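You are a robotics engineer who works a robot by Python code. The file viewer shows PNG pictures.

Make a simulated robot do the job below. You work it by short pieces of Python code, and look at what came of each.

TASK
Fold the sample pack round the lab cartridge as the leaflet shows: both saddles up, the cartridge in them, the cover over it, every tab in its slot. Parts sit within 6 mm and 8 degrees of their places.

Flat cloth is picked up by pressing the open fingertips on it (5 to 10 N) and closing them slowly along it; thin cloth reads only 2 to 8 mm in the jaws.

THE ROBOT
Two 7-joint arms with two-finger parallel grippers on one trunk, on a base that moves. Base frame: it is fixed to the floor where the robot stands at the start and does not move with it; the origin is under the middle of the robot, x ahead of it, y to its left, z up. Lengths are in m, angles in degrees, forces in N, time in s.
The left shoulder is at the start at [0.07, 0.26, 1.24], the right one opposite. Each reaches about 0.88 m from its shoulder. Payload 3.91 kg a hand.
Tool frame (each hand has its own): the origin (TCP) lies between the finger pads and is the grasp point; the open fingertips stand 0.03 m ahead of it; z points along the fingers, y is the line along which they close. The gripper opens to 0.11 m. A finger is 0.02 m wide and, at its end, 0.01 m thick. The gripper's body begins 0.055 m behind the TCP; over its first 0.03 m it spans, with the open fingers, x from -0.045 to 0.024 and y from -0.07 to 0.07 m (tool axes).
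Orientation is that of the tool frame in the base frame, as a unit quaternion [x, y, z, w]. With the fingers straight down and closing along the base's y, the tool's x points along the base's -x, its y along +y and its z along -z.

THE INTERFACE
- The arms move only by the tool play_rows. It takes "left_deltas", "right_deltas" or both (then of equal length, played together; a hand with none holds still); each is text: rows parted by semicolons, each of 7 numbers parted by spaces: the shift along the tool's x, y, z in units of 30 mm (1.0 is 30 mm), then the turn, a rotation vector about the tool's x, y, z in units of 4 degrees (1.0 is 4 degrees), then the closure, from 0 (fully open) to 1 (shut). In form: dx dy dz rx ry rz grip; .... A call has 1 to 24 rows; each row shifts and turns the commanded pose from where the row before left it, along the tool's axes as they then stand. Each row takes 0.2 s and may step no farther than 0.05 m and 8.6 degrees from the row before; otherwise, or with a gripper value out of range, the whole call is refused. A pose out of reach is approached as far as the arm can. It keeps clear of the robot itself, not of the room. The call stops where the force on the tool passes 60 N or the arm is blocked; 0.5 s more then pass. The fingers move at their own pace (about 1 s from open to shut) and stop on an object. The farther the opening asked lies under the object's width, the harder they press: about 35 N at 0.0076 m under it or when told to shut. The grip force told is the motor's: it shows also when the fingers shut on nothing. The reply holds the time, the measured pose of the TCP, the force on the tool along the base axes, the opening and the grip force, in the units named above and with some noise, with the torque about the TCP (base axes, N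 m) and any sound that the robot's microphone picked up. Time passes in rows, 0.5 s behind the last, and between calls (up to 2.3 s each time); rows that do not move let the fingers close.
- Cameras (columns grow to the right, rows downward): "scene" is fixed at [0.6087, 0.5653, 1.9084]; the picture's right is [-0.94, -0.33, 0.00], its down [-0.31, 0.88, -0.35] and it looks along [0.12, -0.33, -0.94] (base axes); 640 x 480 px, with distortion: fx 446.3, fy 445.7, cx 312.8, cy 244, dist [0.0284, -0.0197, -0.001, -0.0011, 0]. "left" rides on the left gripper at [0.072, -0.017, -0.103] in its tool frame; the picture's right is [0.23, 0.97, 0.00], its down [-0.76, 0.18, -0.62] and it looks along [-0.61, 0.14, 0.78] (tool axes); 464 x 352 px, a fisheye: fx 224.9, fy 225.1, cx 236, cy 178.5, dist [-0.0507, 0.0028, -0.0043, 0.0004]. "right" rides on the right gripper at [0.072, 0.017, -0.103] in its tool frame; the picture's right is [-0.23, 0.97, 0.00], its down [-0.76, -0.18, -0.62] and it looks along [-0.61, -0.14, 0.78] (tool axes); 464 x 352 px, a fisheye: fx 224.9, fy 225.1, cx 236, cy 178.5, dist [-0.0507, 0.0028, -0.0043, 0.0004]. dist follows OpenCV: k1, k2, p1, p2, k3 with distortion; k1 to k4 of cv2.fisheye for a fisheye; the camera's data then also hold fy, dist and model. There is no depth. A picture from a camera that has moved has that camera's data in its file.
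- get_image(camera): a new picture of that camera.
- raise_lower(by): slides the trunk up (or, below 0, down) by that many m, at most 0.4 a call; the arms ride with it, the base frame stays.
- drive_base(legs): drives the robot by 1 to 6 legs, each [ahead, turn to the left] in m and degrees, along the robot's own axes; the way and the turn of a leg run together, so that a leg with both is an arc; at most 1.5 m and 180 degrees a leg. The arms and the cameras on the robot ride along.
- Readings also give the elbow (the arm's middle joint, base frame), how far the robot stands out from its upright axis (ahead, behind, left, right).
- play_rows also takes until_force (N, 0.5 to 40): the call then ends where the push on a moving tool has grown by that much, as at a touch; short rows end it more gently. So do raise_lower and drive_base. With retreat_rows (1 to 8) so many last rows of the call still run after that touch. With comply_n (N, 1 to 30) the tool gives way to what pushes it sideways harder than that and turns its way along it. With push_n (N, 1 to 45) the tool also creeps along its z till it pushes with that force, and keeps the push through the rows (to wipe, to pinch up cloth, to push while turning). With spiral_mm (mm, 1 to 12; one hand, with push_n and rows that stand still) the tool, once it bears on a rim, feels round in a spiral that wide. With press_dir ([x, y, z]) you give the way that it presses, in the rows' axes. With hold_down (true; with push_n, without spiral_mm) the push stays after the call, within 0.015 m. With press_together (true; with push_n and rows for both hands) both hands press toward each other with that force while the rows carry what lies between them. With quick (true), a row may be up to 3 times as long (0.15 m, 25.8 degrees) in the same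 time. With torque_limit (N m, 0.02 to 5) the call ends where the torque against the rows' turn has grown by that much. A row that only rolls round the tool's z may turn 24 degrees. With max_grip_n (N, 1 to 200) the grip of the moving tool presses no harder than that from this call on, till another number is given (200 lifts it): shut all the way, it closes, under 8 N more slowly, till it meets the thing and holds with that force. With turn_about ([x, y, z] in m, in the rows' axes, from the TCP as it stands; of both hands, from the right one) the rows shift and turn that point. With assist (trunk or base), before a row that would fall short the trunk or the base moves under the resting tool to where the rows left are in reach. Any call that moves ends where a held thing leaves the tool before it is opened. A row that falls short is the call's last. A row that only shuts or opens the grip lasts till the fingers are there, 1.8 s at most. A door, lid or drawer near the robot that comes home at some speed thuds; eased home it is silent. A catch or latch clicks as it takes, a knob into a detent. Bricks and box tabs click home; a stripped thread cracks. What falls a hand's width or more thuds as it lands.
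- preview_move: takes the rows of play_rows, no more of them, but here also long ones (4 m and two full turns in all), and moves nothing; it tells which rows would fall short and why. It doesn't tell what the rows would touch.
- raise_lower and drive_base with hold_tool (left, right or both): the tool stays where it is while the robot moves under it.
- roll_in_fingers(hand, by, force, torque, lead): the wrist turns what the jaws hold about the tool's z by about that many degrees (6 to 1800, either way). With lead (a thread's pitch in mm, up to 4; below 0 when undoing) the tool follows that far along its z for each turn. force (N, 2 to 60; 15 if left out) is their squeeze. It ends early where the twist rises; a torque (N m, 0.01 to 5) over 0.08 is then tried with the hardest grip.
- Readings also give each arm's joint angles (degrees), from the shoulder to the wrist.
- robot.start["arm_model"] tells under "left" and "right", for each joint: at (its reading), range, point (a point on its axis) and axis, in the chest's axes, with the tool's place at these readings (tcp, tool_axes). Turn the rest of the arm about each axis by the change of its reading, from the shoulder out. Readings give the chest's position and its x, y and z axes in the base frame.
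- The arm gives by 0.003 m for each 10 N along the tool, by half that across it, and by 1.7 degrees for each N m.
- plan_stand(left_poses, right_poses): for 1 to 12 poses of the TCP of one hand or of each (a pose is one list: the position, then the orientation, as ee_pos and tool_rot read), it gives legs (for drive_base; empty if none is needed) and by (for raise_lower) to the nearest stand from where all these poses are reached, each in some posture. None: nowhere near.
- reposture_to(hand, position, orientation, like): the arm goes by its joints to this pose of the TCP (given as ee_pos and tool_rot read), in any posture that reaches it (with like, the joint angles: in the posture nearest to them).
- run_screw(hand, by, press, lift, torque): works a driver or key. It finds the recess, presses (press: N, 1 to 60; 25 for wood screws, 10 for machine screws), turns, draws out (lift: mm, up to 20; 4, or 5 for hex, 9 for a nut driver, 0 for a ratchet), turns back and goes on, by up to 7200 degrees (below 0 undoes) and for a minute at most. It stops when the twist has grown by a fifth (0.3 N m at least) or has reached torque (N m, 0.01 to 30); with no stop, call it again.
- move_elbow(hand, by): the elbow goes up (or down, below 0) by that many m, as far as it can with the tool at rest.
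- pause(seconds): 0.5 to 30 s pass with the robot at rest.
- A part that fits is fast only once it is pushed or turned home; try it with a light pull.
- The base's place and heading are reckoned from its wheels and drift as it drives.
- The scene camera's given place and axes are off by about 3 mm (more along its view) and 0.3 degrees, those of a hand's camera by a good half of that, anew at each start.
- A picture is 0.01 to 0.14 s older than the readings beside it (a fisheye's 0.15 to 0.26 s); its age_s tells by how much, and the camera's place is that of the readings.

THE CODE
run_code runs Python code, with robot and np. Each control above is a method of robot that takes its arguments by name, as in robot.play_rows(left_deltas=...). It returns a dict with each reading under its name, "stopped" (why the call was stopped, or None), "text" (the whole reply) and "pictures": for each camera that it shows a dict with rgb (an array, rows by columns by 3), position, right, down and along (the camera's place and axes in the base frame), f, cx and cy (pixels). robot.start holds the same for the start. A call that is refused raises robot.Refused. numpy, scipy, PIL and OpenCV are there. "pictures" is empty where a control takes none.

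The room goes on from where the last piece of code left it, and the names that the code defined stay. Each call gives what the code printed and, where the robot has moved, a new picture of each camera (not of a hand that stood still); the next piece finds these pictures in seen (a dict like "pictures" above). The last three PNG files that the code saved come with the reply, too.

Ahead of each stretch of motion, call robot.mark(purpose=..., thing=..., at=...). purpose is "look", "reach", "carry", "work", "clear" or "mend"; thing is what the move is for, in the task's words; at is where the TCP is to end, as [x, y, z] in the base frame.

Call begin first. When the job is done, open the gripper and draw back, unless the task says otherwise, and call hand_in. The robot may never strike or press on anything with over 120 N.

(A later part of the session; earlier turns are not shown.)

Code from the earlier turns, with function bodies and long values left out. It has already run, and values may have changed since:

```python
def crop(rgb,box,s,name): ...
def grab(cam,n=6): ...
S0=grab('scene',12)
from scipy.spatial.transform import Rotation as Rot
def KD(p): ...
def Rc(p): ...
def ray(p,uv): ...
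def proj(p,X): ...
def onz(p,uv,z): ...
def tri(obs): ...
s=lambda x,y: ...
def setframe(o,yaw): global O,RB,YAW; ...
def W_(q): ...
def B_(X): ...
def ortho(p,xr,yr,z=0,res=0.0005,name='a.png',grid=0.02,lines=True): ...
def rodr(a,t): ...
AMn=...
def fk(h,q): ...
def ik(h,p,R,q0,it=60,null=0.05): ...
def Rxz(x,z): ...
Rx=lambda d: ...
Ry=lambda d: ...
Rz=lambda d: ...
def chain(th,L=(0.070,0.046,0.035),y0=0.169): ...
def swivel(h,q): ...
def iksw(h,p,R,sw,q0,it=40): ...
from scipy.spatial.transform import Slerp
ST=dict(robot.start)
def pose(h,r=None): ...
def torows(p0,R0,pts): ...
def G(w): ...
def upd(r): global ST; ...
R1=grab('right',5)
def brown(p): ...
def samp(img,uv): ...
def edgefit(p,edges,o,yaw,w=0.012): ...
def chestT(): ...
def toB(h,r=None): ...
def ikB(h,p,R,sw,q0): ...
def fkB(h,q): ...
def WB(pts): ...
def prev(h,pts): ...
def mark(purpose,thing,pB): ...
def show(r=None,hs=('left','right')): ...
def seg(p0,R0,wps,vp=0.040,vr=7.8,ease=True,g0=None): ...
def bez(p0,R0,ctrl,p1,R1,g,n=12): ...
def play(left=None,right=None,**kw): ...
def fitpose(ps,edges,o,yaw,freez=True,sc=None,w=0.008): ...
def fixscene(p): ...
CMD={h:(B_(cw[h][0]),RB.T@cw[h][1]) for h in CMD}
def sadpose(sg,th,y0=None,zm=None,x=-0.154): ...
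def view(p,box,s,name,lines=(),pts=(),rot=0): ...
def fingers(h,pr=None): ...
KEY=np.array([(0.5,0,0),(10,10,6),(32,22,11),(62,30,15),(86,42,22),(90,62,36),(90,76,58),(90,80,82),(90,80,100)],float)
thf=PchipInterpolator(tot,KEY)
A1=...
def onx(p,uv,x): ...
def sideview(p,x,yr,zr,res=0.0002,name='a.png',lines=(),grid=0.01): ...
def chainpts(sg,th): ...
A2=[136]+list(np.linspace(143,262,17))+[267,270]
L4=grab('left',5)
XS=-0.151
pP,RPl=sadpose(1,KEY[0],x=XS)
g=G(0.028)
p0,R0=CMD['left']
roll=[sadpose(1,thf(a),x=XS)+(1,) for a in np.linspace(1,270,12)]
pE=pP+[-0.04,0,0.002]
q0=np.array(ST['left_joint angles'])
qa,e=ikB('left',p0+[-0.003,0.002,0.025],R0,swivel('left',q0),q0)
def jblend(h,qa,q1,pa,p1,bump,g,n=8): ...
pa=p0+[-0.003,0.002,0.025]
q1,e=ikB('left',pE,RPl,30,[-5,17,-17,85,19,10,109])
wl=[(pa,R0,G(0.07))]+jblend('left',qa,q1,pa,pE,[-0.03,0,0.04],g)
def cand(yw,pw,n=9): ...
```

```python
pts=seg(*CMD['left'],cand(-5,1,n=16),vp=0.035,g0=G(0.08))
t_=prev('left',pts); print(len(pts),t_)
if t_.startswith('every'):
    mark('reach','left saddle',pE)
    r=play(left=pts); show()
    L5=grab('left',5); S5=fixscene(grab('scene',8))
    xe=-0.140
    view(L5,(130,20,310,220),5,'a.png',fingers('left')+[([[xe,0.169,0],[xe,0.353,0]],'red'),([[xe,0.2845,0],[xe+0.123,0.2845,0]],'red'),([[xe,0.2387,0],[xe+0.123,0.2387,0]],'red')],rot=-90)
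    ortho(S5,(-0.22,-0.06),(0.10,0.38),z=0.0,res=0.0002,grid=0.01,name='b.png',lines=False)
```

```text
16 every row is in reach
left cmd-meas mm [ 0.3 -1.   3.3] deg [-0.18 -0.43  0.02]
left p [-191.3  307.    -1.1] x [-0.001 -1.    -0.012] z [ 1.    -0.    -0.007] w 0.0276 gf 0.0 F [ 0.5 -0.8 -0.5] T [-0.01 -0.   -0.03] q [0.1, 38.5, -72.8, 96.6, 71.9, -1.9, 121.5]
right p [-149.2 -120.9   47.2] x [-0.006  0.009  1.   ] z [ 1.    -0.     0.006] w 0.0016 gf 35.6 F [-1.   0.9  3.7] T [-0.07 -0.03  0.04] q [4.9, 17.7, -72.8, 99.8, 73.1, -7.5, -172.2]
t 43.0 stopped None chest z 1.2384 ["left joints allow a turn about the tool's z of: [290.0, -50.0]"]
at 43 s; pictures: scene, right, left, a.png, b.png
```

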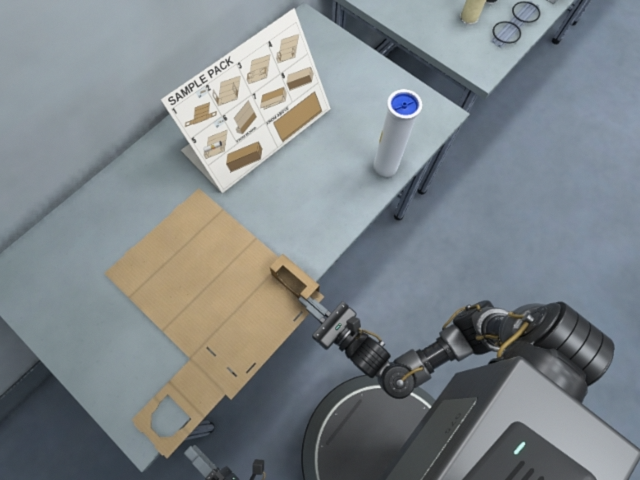

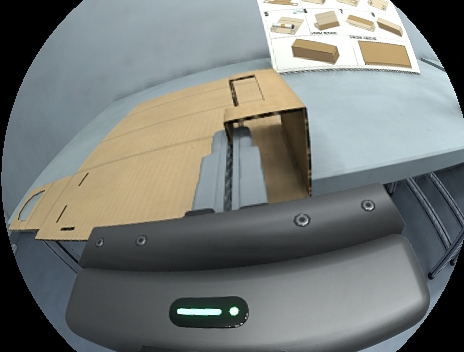

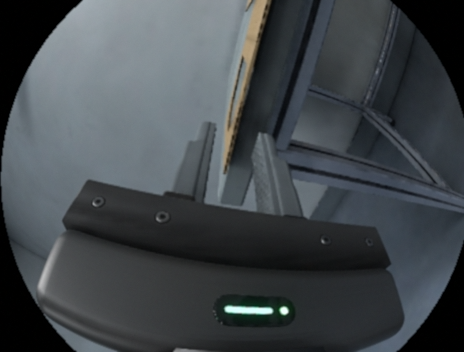

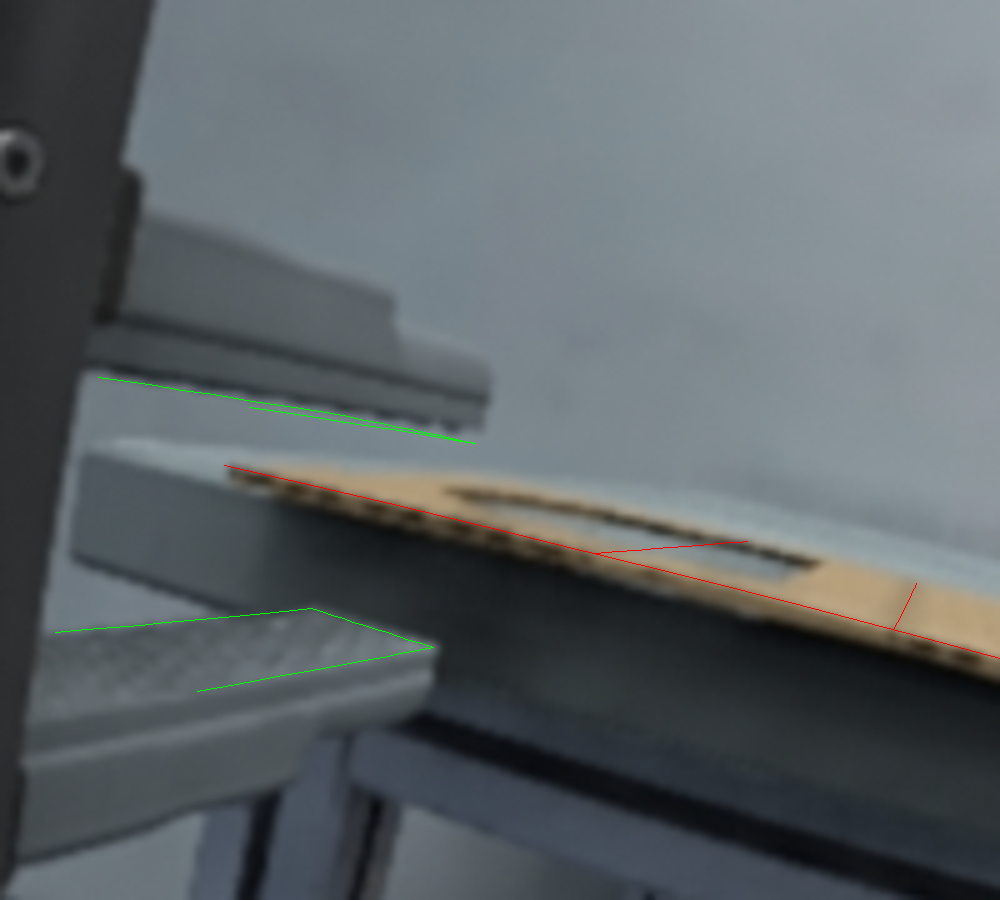

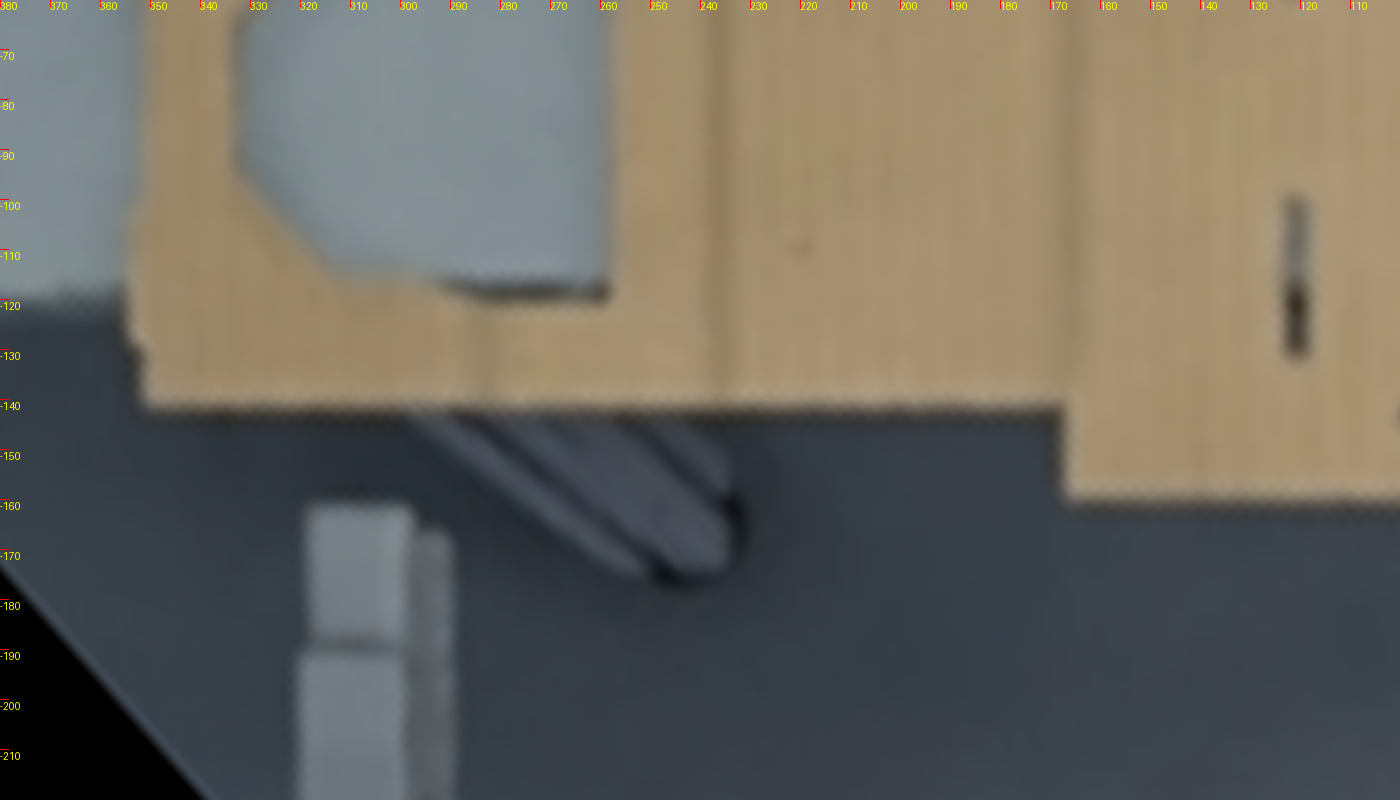

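```python
CMD['left']=toB('left')
Y0=0.0015
pP,RPl=sadpose(1,KEY[0],x=XS); pP[2]=-0.0007
p0=CMD['left'][0]
mark('reach','left saddle',pP)
pts=[(p0+(pP-p0)*u,RPl,G(w)) for u,w in((.2,.028),(.5,.028),(.8,.026),(.95,.02),(1,.012))]+[(pP,RPl,1),(pP,RPl,1)]
r=play(left=pts); show()
if 0.0005<ST['left_width']<0.005:
    mark('work','left saddle',sadpose(1,thf(132),x=XS)[0])
    r=play(left=[sadpose(1,thf(a),x=XS)+(1,) for a in A1]); show()
    L5=grab('left',4)
    sideview(L5,xe,(0.06,0.22),(-0.02,0.18),lines=[(chainpts(1,thf(132)),'lime')])
```

```text
left cmd-meas mm [-0.8 -0.3 -0.3] deg [ 0.16  0.23 -0.09]
left p [-150.2  306.8   -0.4] x [ 0.002 -1.    -0.006] z [1.    0.001 0.004] w 0.0017 gf 34.8 F [ 0.7 -0.   0.4] T [ 0.02 -0.02  0.01] q [3.9, 36.9, -70.5, 92.7, 67.8, -3.5, 124.1]
right p [-149.2 -120.9   47.2] x [-0.006  0.009  1.   ] z [ 1.    -0.     0.006] w 0.0016 gf 34.9 F [ 0.3 -0.1  3.2] T [-0.06 -0.03  0.04] q [4.9, 17.7, -72.8, 99.8, 73.1, -7.5, -172.2]
t 45.1 stopped None chest z 1.2383 ["left joints allow a turn about the tool's z of: [300.0, -50.0]"]
left cmd-meas mm [ 0.9  0.2 -1.9] deg [-0.26  0.19 -0.02]
left p [-151.9  149.1  126.4] x [ 0.002  0.689 -0.725] z [1.    0.    0.003] w 0.0017 gf 35.2 F [1.5 1.1 3.7] T [0.01 0.02 0.05] q [3.2, 18.4, -66.4, 118.0, 68.7, -13.8, -51.0]
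right p [-151.5 -119.5   46.9] x [-0.008  0.006  1.   ] z [ 1.    -0.     0.008] w 0.0016 gf 34.5 F [ 0.2 -0.2  3.5] T [-0.1  -0.19  0.  ] q [4.9, 17.8, -72.7, 99.8, 73.1, -7.4, -172.0]
t 49.3 stopped None chest z 1.238 ["left joints allow a turn about the tool's z of: [120.0, -220.0]"]
at 49 s; pictures: scene, right, left, a.png
```

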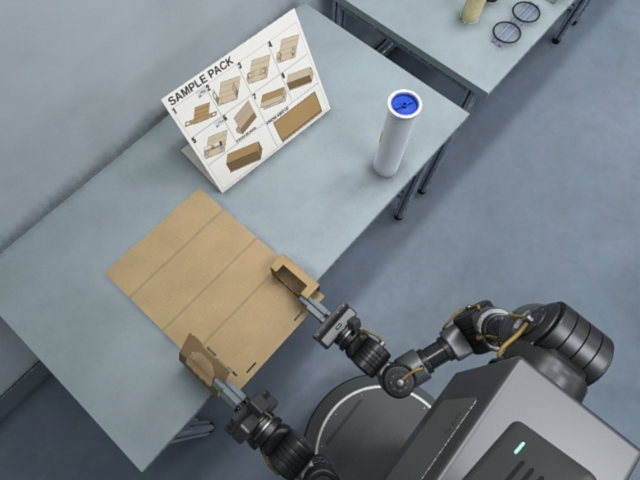

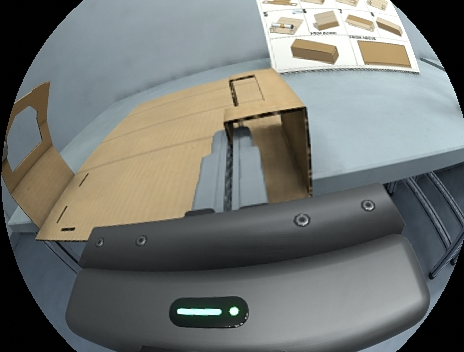

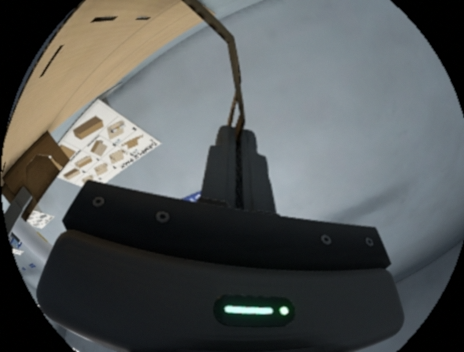

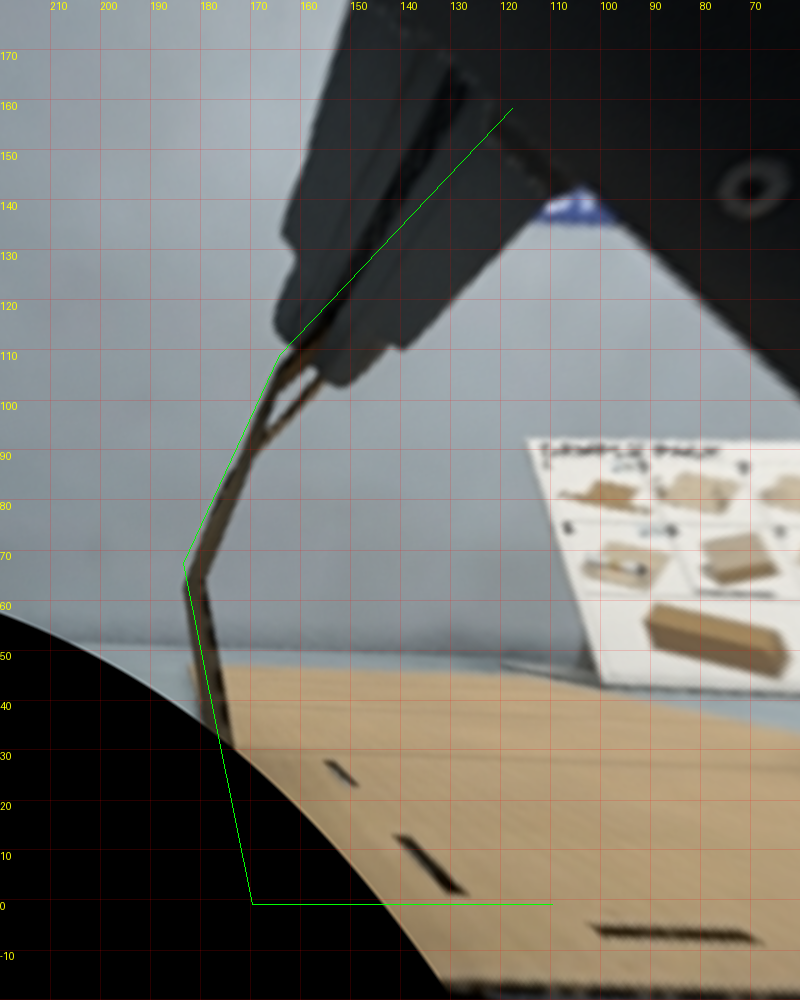

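```python
pts=[sadpose(1,thf(a),x=XS)+(1,) for a in A2]
t_=prev('left',pts); print(t_)
if t_.startswith('every'):
    mark('work','left saddle',pts[-1][0])
    r=play(left=pts); show()
    L6=grab('left',5); R6=grab('right',6); S6=fixscene(grab('scene',8))
    sideview(L6,xe,(0.06,0.20),(-0.02,0.10),res=0.00015,lines=[(chainpts(1,thf(270)),'lime')])
    crop(R6['rgb'],(0,130,130,260),8,'b.png')
    ortho(S6,(-0.17,0.0),(0.05,0.20),z=0.0,res=0.00017,grid=0.01,name='c.png',lines=False)
```

```text
every row is in reach
left cmd-meas mm [ 0.3  0.1 -0.3] deg [-0.13  0.22 -0.14]
left p [-151.3  124.3   55.5] x [-0.004 -0.002  1.   ] z [1.    0.002 0.004] w 0.0017 gf 35.4 F [-0.   0.3  0.9] T [ 0.01 -0.1  -0.01] q [9.7, 16.5, -79.7, 99.6, 78.1, -11.0, -172.8]
right p [-151.4 -119.    47.1] x [-0.002  0.005  1.   ] z [1.    0.001 0.002] w 0.0016 gf 34.8 F [0.6 0.  4.5] T [-0.03  0.04  0.02] q [4.9, 17.8, -72.7, 100.2, 73.0, -7.9, -172.3]
t 53.7 stopped None chest z 1.2359 ["left joints allow a turn about the tool's z of: [0.0, -360.0]"]
at 54 s; pictures: scene, right, left, a.png, b.png, c.png
```

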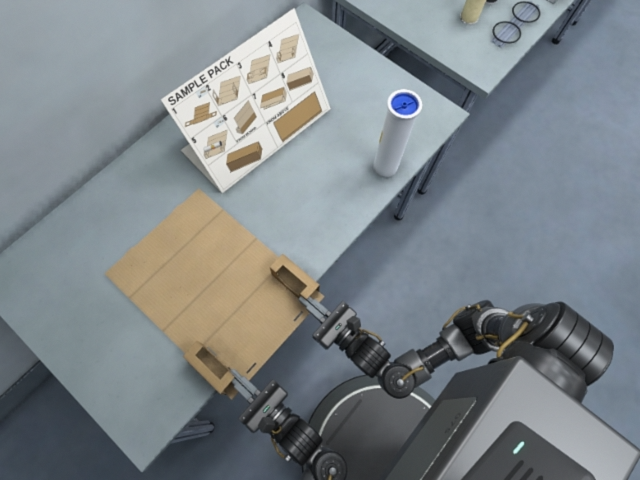

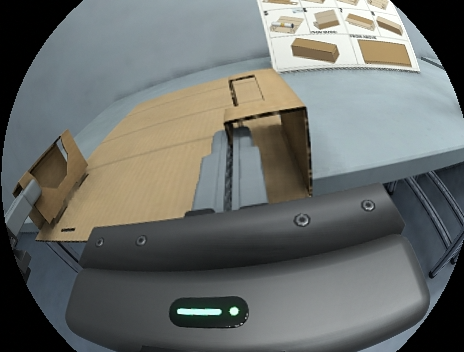

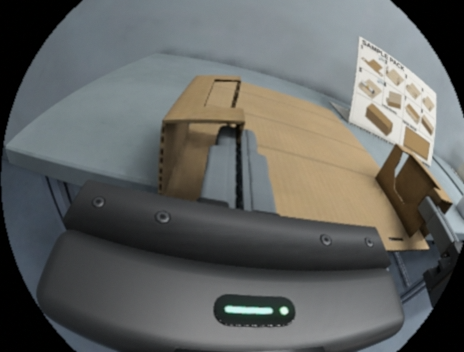

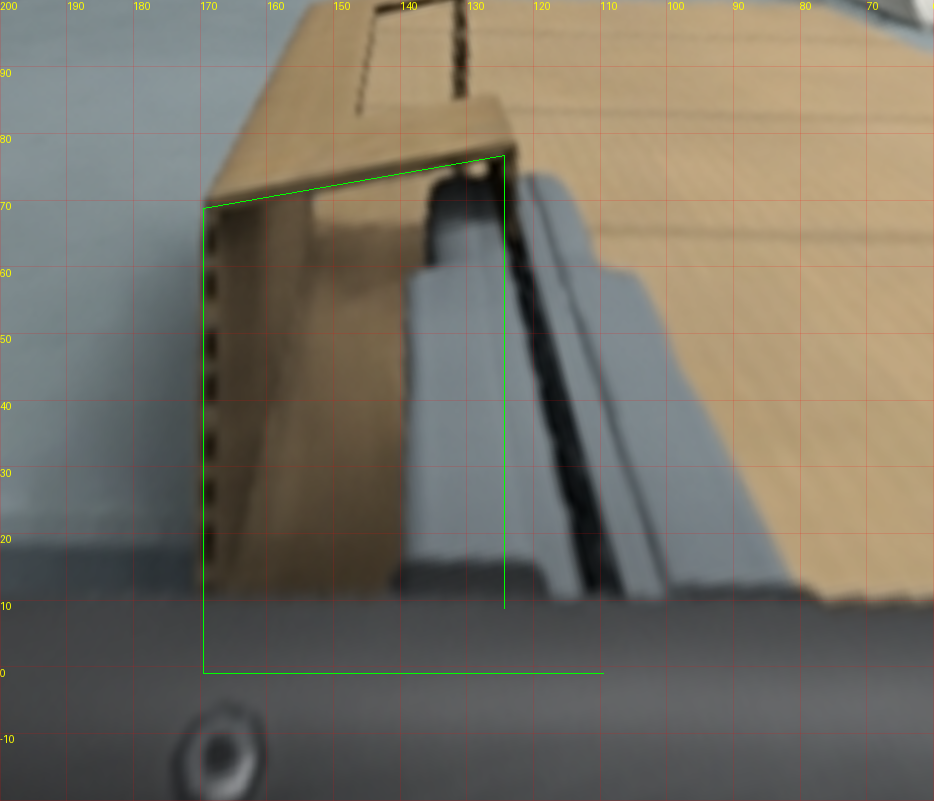

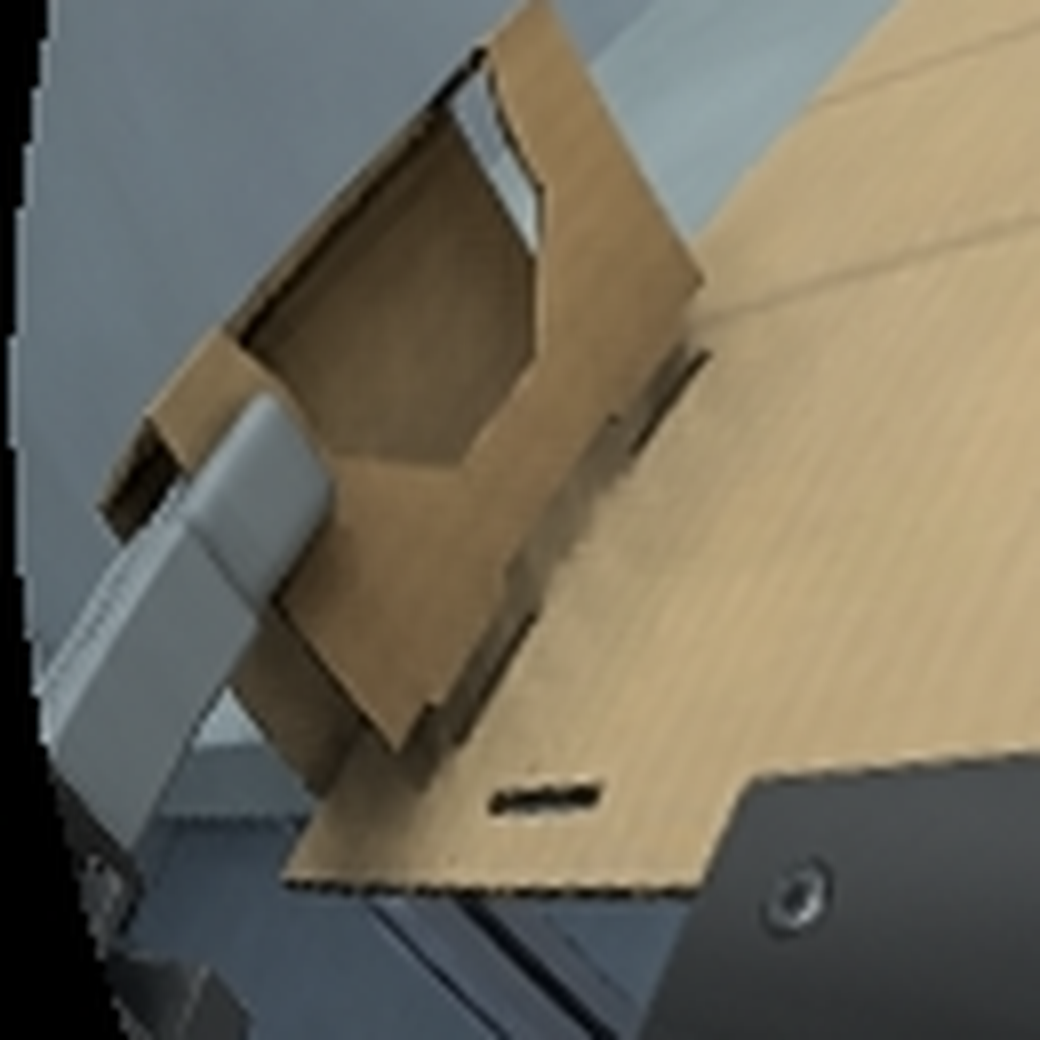

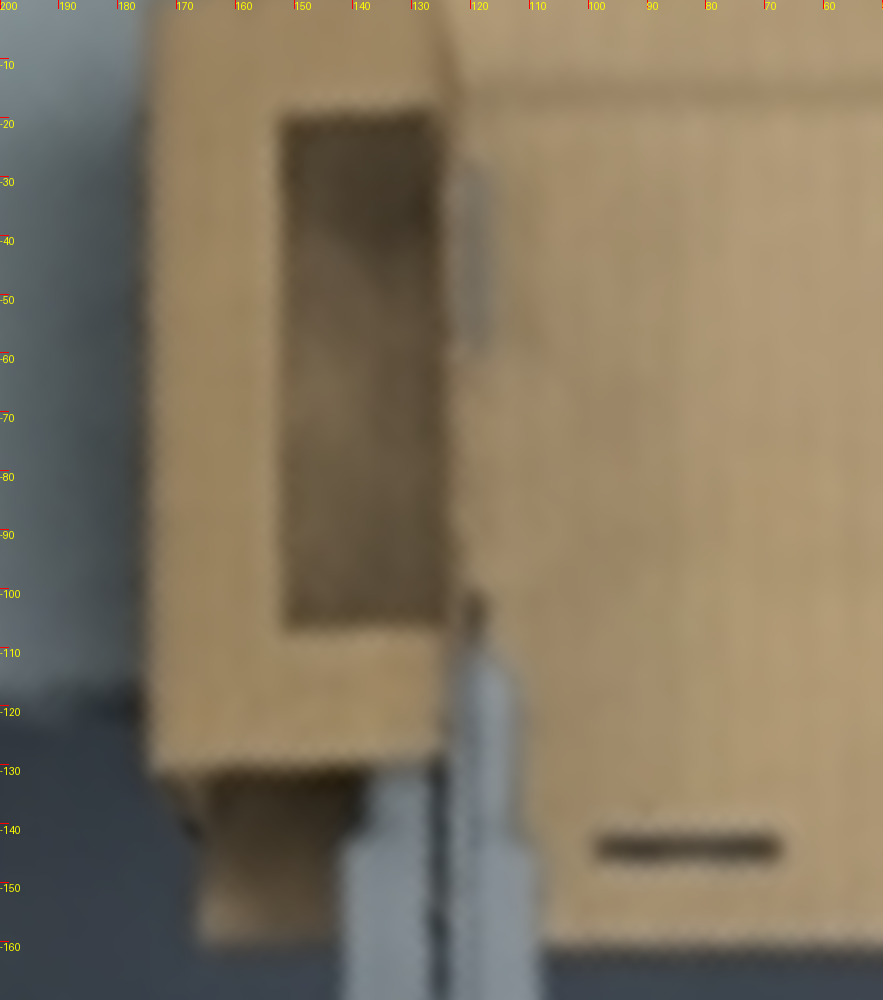

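```python
p,R=CMD['left']
mark('work','left saddle',p+[0,-0.0005,-0.009])
pts=[(p+[0,-0.0005,-0.0015*k],R,1) for k in range(1,10)]
r=play(left=pts,until_force=12); show()
L6=grab('left',5); R6=grab('right',6)
sideview(L6,xe,(0.06,0.20),(-0.02,0.10),res=0.00015,lines=[(chainpts(1,(90,90,90)),'lime')])
crop(R6['rgb'],(0,130,130,260),8,'b.png')
```

```text
left cmd-meas mm [ 0.4  0.3 -4.8] deg [-0.3   0.68 -0.22]
left p [-151.4  123.6   46.5] x [-0.012 -0.005  1.   ] z [1.    0.004 0.012] w 0.0017 gf 34.7 F [-0.4 -2.3 11.6] T [ 0.24 -0.35  0.  ] q [5.3, 15.1, -72.7, 97.8, 71.6, -6.9, -172.6]
right p [-151.7 -119.5   47.4] x [-0.01   0.005  1.   ] z [1.   0.   0.01] w 0.0016 gf 35.1 F [1.  0.9 3.2] T [-0.06 -0.01  0.03] q [4.9, 17.7, -72.8, 99.7, 73.0, -7.4, -171.9]
t 55.9 stopped None chest z 1.2378 ["left joints allow a turn about the tool's z of: [0.0, -360.0]", 'heard: click, click']
at 56 s; pictures: scene, right, left, a.png, b.png
```

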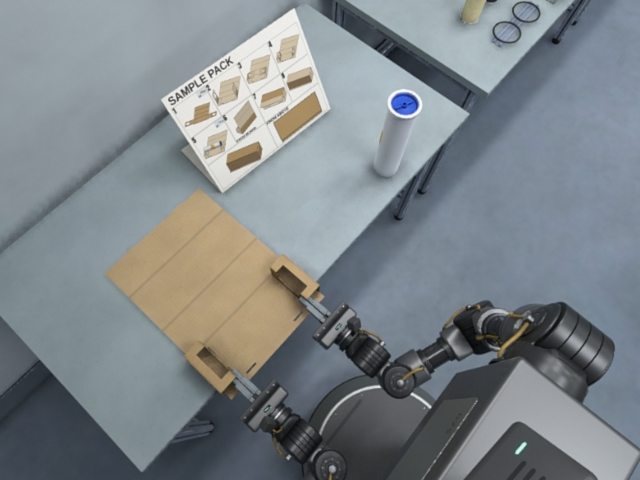

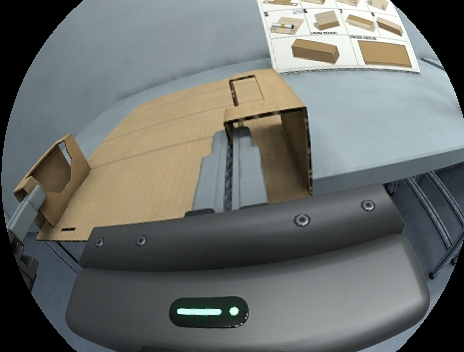

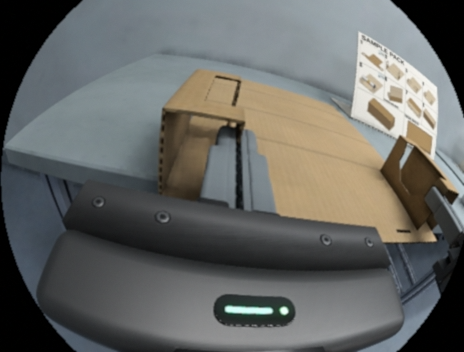

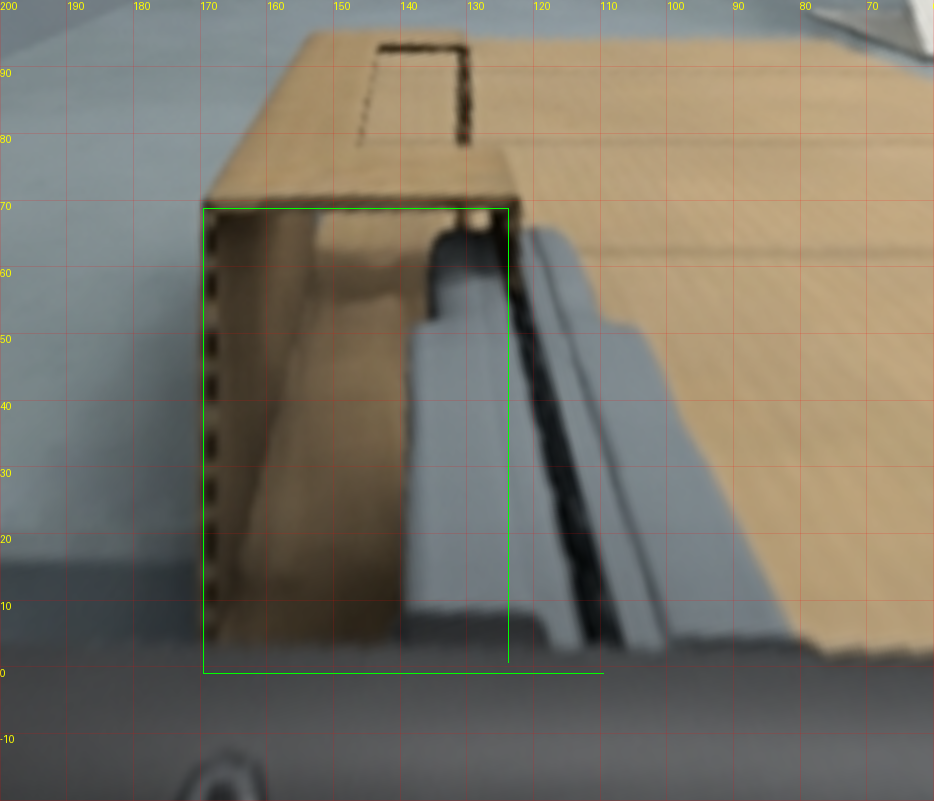

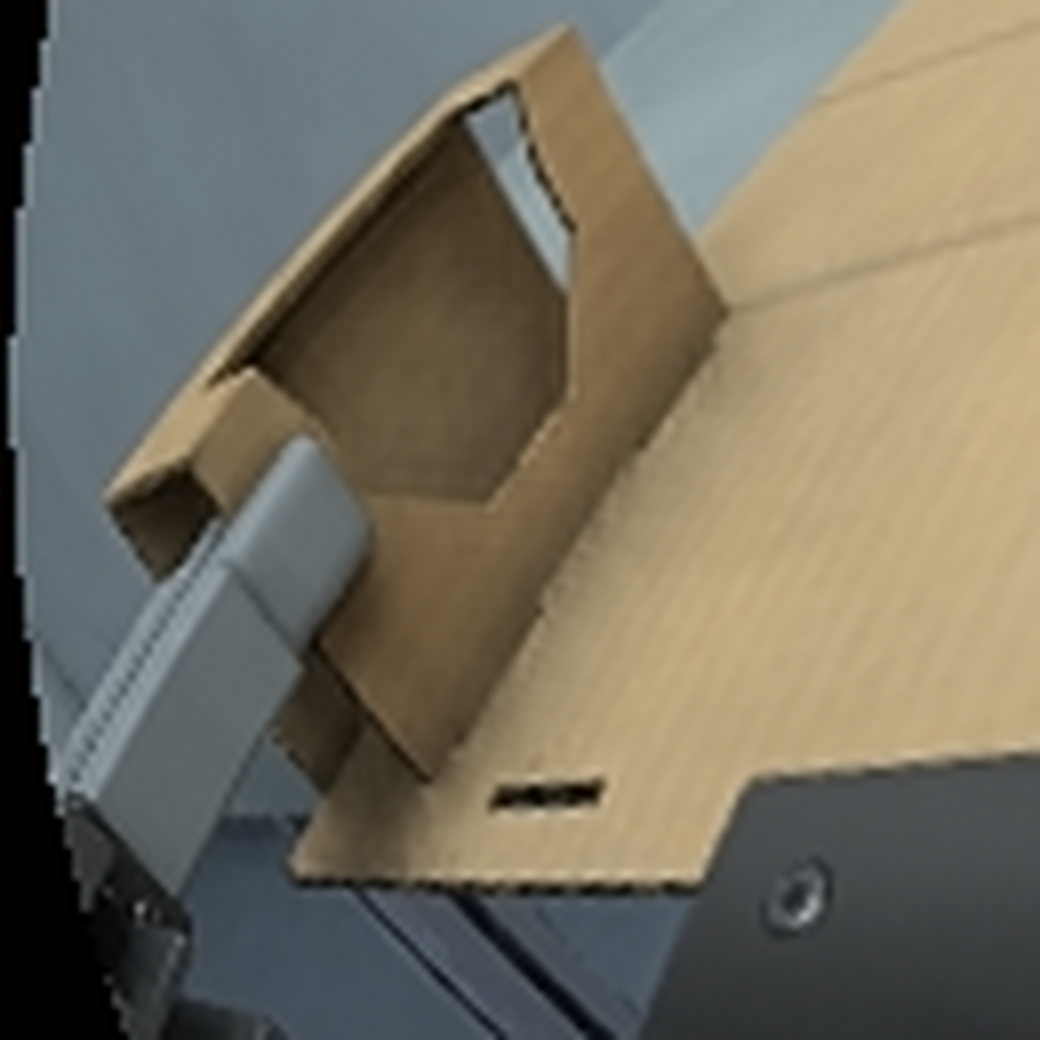

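```python
LC=(0.0994,0.1282); SC=0.015
def covpose(th,xc,y=0.168+0.013,sg=1,zm=-0.001):
    x,z=chain(th,L=LC+(SC,),y0=xc)
    return np.array([x,sg*y,zm+z]),Ry(-sum(th))@Rxz([-1,0,0],[0,-sg,0])
KC=[(28,0,0),(45,20,15),(70,30,35),(88,45,65),(90,60,90),(90,88,92)]
cB=B_(chestT()[0]); print(cB)
def scan(h,poses,off,sws,q0):
    for sw in sws:
        q=np.array(q0,float);o=[]
        for p,R in poses:
            q,e=ikB(h,p-np.array(off),R,sw,q); ok=e<1e-3 and (q>AMn[h]['rng'][:,0]).all() and (q<AMn[h]['rng'][:,1]).all()
            o.append('%s[%d %d|%d %d %d %d]'%('' if ok else 'X',q[0],q[1],*q[3:]))
        print(off,sw,' '.join(o))
ps=[covpose(t,0.041) for t in KC]
print([p.round(3) for p,_ in ps])
for off in ([0.22,0,0],[0.26,0.1,0],[0.26,0.0,-0.1],[0.3,0.1,0]):
    scan('left',ps,off,(20,50,80),[40,20,-50,60,0,-80,100])
```

```text
[-0.6057  0.0076  0.4558]
[array([0.255, 0.181, 0.113]), array([0.168, 0.181, 0.2  ]), array([0.042, 0.181, 0.229]), array([-0.057,  0.181,  0.187]), array([-0.078,  0.181,  0.15 ]), array([-0.087,  0.181,  0.088])]
[0.22, 0, 0] 20 X[46 17|41 76 -55 -132] X[43 16|51 -67 -142 16] X[31 15|-76 70 159 153] X[14 17|-91 -67 17 -91] [0 11|114 69 -21 53] X[-3 12|101 -76 -170 -172]
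[0.22, 0, 0] 50 X[47 33|62 -60 73 89] X[40 25|65 -88 29 22] [18 36|108 -69 31 -5] [0 33|120 -73 30 -73] [-5 31|116 -77 29 -124] X[-6 27|104 -84 27 -170]
[0.22, 0, 0] 80 X[55 28|48 -40 71 94] [49 42|79 -37 51 50] [32 56|111 -27 38 5] [6 56|122 -34 33 -68] [0 53|118 -39 34 -118] [0 48|108 -45 37 -161]
[0.26, 0.1, 0] 20 X[40 11|47 80 -51 -134] X[38 9|69 -54 -157 31] X[14 11|118 -87 12 -1] X[-3 12|130 -86 13 -70] X[-8 12|125 -87 12 -122] X[-11 11|112 -89 11 -168]
[0.26, 0.1, 0] 50 X[49 9|30 75 -36 -136] [33 25|88 -61 26 42] [18 33|120 -52 17 2] [0 35|130 -51 14 -69] [-4 35|126 -51 15 -120] [-7 32|115 -53 19 -163]
[0.26, 0.1, 0] 80 X[53 16|39 -63 53 69] X[59 6|-11 -18 77 -80] X[51 18|-80 7 152 -175] X[35 19|-97 7 167 108] X[29 19|-90 7 160 59] X[19 40|-96 16 -34 21]
[0.26, 0.0, -0.1] 20 X[51 11|35 69 -5 -127] [38 16|89 77 -17 -132] X[24 19|127 84 -28 -161] X[12 20|145 -63 179 -43] X[2 17|142 -68 -178 -96] X[-6 13|130 -75 -175 -145]
[0.26, 0.0, -0.1] 50 X[55 11|19 66 11 -128] [37 35|96 -70 33 54] [19 41|127 -59 30 20] [-2 38|141 -63 31 -46] [-8 34|140 -69 31 -98] [-13 30|131 -77 30 -145]
[0.26, 0.0, -0.1] 80 [56 35|64 -52 55 92] [53 53|101 -24 43 71] [35 64|128 -21 32 22] [0 63|140 -29 28 -51] [-8 59|139 -34 28 -101] [-12 54|131 -41 30 -145]
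[0.3, 0.1, 0] 20 X[40 2|36 77 0 -134] X[24 9|93 88 -10 -142] X[8 12|127 -86 13 1] X[-9 12|136 -86 14 -70] X[-15 12|130 -87 13 -123] X[-17 11|117 -88 12 -169]
[0.3, 0.1, 0] 50 X[42 10|38 88 -15 -128] [28 28|99 -57 24 46] [12 35|127 -51 15 3] [-6 36|135 -50 12 -71] [-11 35|131 -51 14 -123] [-13 33|119 -53 18 -165]
[0.3, 0.1, 0] 80 [48 28|67 -27 50 98] [47 43|102 -15 32 62] [37 52|128 -13 16 5] [19 54|135 -13 11 -73] [13 53|131 -13 14 -122] [9 50|120 -14 21 -159]
at 56 s; pictures: none, as the robot has not moved
```

```python
pl,Rl=toB('left'); pr,Rr=toB('right')
def tip(p,R,a,c,dx=0):
    c=np.array(c); return c+Ry(a)@(p-c)+[dx,0,0],Ry(a)@R,1
cr=[-0.0125,0,-0.001]
def prev2(l,r_):
    return robot.preview_move(left_deltas=torows(*pose('left'),WB(l)),right_deltas=torows(*pose('right'),WB(r_)))['text']
for dx in (0,0.055):
    al=np.arange(0,61,5)
    print(dx,prev2([tip(pl,Rl,a,cr,dx) for a in al],[tip(pr,Rr,a,cr,dx) for a in al]))
for dz in (0,0.1,0.19):
    scan('right',[tip(pr,Rr,a,cr,0.055)[:2] for a in (0,10,20,30,40)],[0,0,dz],(0,25,50),ST['right_joint angles'])
print('leg foot',B_(onz(S6,(213,428),0)))
```

```text
0 left hand would fall short: row 3, 4, 5, 6, 7, 8, 9, 10, 11, 12, 13 (row 3: joint 5, 7 at its end (1 is at the shoulder); short by 0.014 m and 5.0 degrees; another posture of the arm reaches the last pose; with assist the robot looks for a place from which the rows are in reach)
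right hand would fall short: row 2, 3, 4, 5, 6, 7, 8, 9, 10, 11, 12, 13 (row 2: joint 5, 7 at its end (1 is at the shoulder); short by 0.004 m and 1.0 degrees; another posture of the arm reaches the last pose; with assist the robot looks for a place from which the rows are in reach)
0.055 left hand would fall short: row 5, 6, 7 (row 5: joint 5, 7 at its end (1 is at the shoulder); short by 0.007 m and 3.0 degrees; another posture of the arm reaches the last pose; with assist the robot looks for a place from which the rows are in reach)
right hand would fall short: row 5, 6, 7 (row 5: joint 5, 7 at its end (1 is at the shoulder); short by 0.013 m and 5.0 degrees; another posture of the arm reaches the last pose; with assist the robot looks for a place from which the rows are in reach)
[0, 0, 0] 0 X[-6 4|97 37 0 179] X[-4 3|106 37 -18 172] [0 1|112 42 -36 164] [7 -1|113 55 -53 152] [19 -5|109 80 -67 130]
[0, 0, 0] 25 [6 14|94 62 -8 -169] X[8 15|104 61 -25 -177] X[12 14|110 63 -42 174] [19 11|112 71 -59 164] X[29 7|108 -87 76 -36]
[0, 0, 0] 50 X[22 18|89 85 -21 -160] [25 20|101 83 -34 -170] X[29 20|108 84 -50 -178] X[35 19|110 87 -67 174] X[41 17|108 88 -84 170]
[0, 0, 0.1] 0 [-1 2|72 41 16 -166] X[-3 2|86 35 -2 -175] X[-2 1|94 33 -21 178] X[1 0|99 34 -38 173] [8 -2|99 39 -55 167]
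[0, 0, 0.1] 25 [9 9|65 66 0 -148] [7 12|82 57 -13 -160] [8 13|92 52 -29 -167] [11 13|98 48 -46 -170] [16 12|99 41 -61 -169]
[0, 0, 0.1] 50 [21 10|57 83 -20 -134] [21 16|78 75 -27 -148] [23 19|90 68 -40 -154] [26 21|96 58 -55 -154] [29 23|99 34 -68 -140]
[0, 0, 0.19] 0 X[6 -4|40 57 45 -142] X[22 -2|19 -87 4 70] X[16 -8|18 31 -157 -136] X[36 -12|0 -31 160 35] X[14 -5|-63 -22 29 6]
[0, 0, 0.19] 25 X[9 2|37 -85 -42 62] X[17 2|34 51 161 -106] X[14 2|-49 -46 8 36] X[16 4|-59 -35 22 30] X[20 4|-63 -24 36 29]
[0, 0, 0.19] 50 X[25 -4|12 53 -68 -65] [22 7|45 71 -26 -120] [22 14|67 60 -31 -135] [23 18|78 48 -43 -138] [26 20|83 30 -54 -132]
leg foot [-0.0694  0.3625 -0.782 ]
at 56 s; pictures: scene
```

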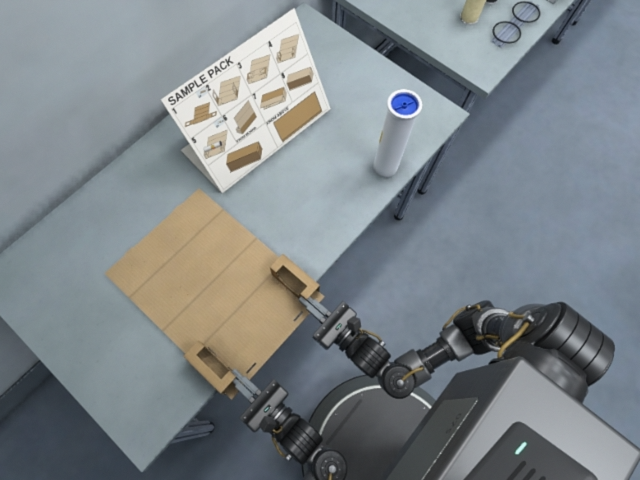

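```python
for dx in (0.07,0.085,0.10):
    al=np.arange(0,51,5)
    print(dx,prev2([tip(pl,Rl,a,cr,dx) for a in al],[tip(pr,Rr,a,cr,dx) for a in al]))
# cartridge
crop(S0['rgb'],(360,75,440,190),9,'a.png')
top=tri([(fixscene(S0),(404.3,103)),(R1,(20,194))]); print(top,B_(top[0]))
crop(R1['rgb'],(0,110,100,220),9,'b.png')
```

```text
0.07 every row is in reach
0.085 every row is in reach
0.1 every row is in reach
(array([ 0.6107, -0.1423,  1.0602]), [array([-0.9, -0.7]), array([-0.4, -0.9])]) [-0.0358 -0.5781  0.2782]
at 56 s; pictures: scene, a.png, b.png
```

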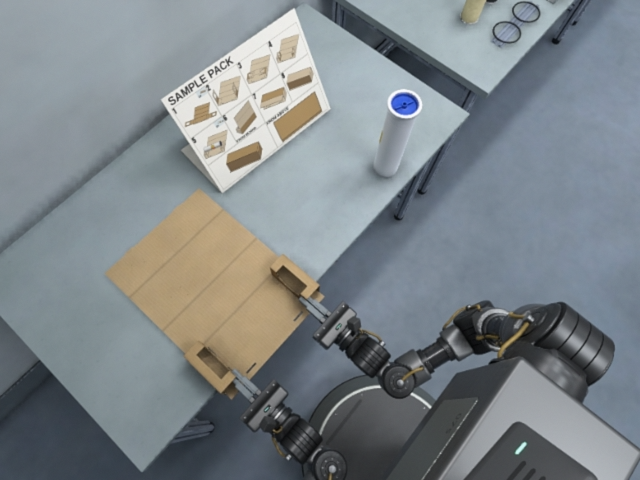

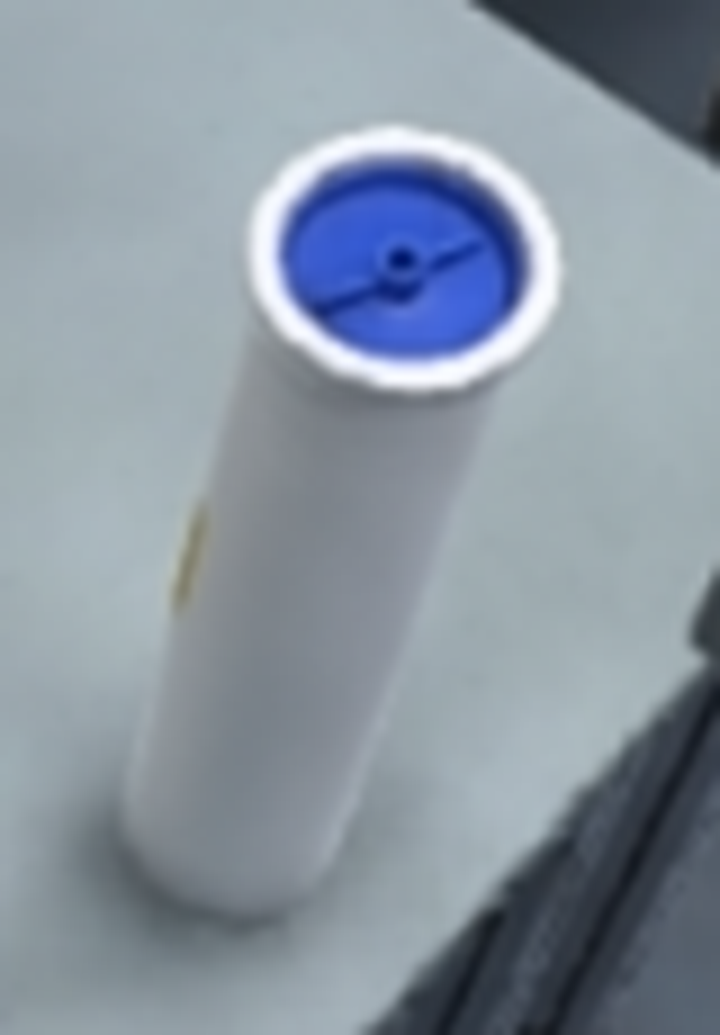

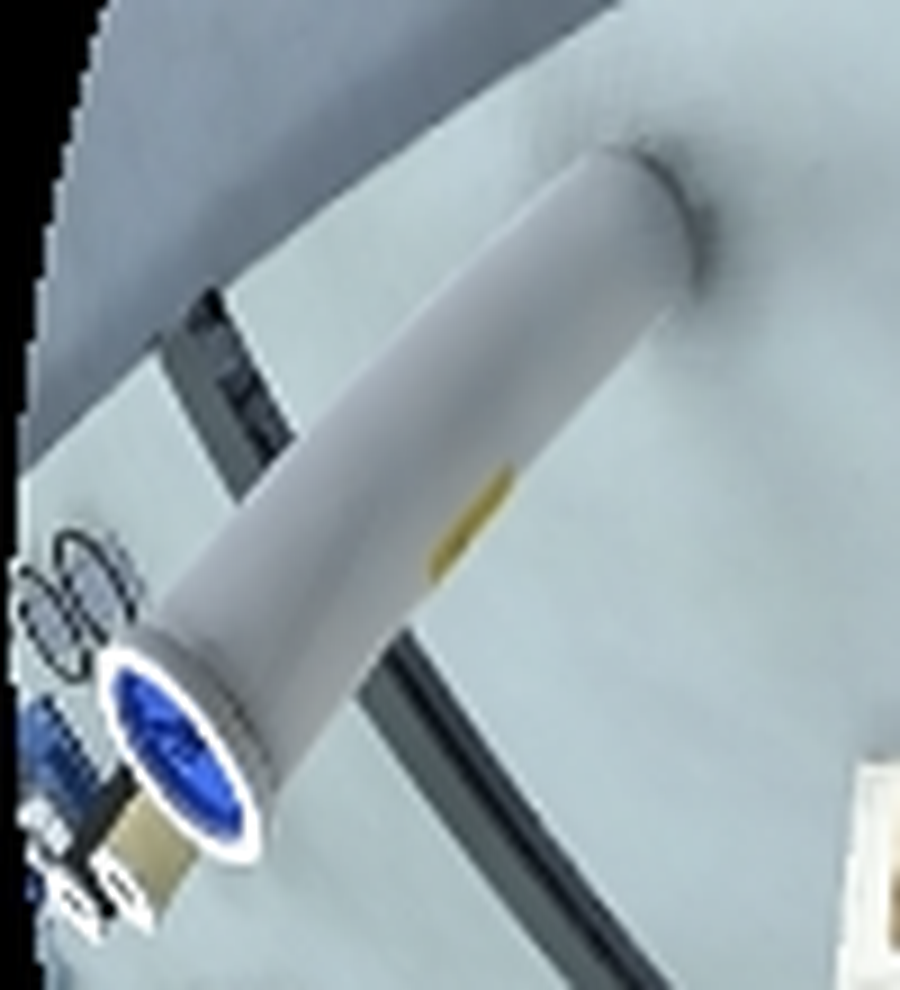

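```python
pl,Rl=CMD['left']; pr,Rr=CMD['right']
pl=pl+[0,0,0.0053]; pr=pr+[0,0,0.0012]
cr=[-0.0135,0,-0.001]; DX=0.075
sl=[(0,0),(0.006,0),(0.018,0),(0.034,0),(0.05,0),(0.064,0),(0.072,1),(DX,4)]+[(DX,a) for a in(9,15,21,27,33,39,43,45)]
def tipz(p,R,a,dx):
    q,Q,g=tip(p,R,a,cr,dx); return q+[0,0,0.003*min(1,a/15)],Q,g
Lp=[tipz(pl,Rl,a,d) for d,a in sl]; Rp=[tipz(pr,Rr,a,d) for d,a in sl]
t_=robot.preview_move(left_deltas=torows(*CMD['left'],Lp),right_deltas=torows(*CMD['right'],Rp))['text']; print(t_)
if t_.startswith('every'):
    mark('work','sample pack',Rp[-1][0])
    r=play(left=Lp+[Lp[-1]]*2,right=Rp+[Rp[-1]]*2); show()
```

```text
every row is in reach
left cmd-meas mm [ 0.2 -0.2 -2. ] deg [ 0.22  0.12 -0.09]
right cmd-meas mm [0.6 0.7 0.2] deg [-0.37  0.53 -0.11]
left p [ -2.  124.1 135.1] x [0.706 0.004 0.709] z [ 0.709 -0.002 -0.706] w 0.0017 gf 34.9 F [ 0.5 -4.6 -0.3] T [ 0.03 -0.23  0.11] q [32.9, 11.9, -52.9, 104.6, 41.3, -86.4, -167.7]
right p [  -1.5 -119.8  135.3] x [0.7   0.007 0.714] z [ 0.714  0.006 -0.7  ] w 0.0016 gf 35.2 F [-0.5  4.3  2.6] T [ 0.06 -0.19  0.  ] q [30.3, 14.3, -48.3, 107.3, 34.4, -86.0, -164.4]
t 59.5 stopped None chest z 1.2373 ["left joints allow a turn about the tool's z of: [110.0, -360.0]", "right joints allow a turn about the tool's z of: [360.0, -100.0]"]
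at 60 s; pictures: scene, right, left
```

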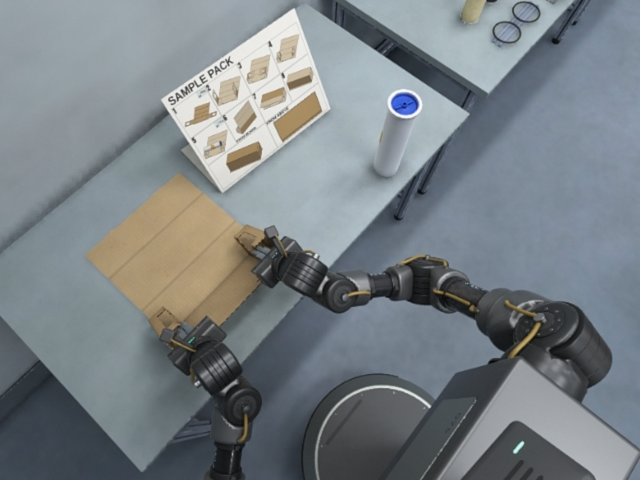

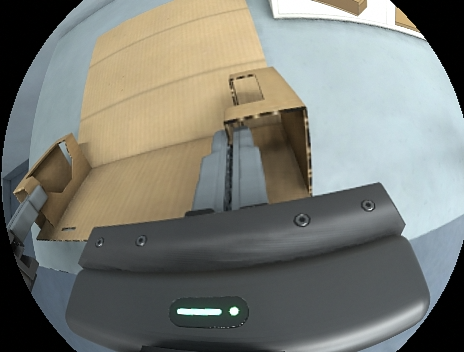

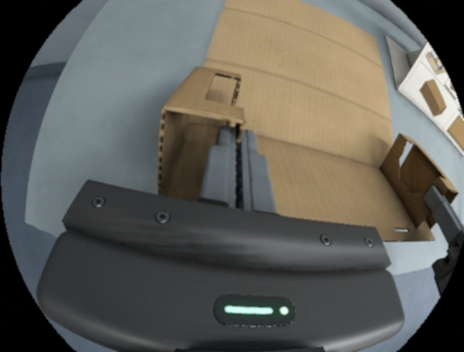

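```python
al=[49,54,56,54,49,42,35,28,21,15,9,4,1,0]
Lp=[tipz(pl,Rl,a,DX) for a in al]; Rp=[tipz(pr,Rr,a,DX) for a in al]
t_=robot.preview_move(left_deltas=torows(*CMD['left'],Lp),right_deltas=torows(*CMD['right'],Rp))['text']; print(t_)
if t_.startswith('every'):
    mark('work','sample pack',Rp[-1][0])
    r=play(left=Lp,right=Rp); show()
```

```text
left hand would fall short: row 11, 12, 13 (row 11: the arm would meet the robot's body; short by 0.008 m and 3.0 degrees; another posture of the arm reaches the last pose; with assist the robot looks for a place from which the rows are in reach)
right hand would fall short: row 11, 12, 13 (row 11: the arm would meet the robot's body; short by 0.013 m and 5.0 degrees; another posture of the arm reaches the last pose; with assist the robot looks for a place from which the rows are in reach)
at 60 s; pictures: scene
```

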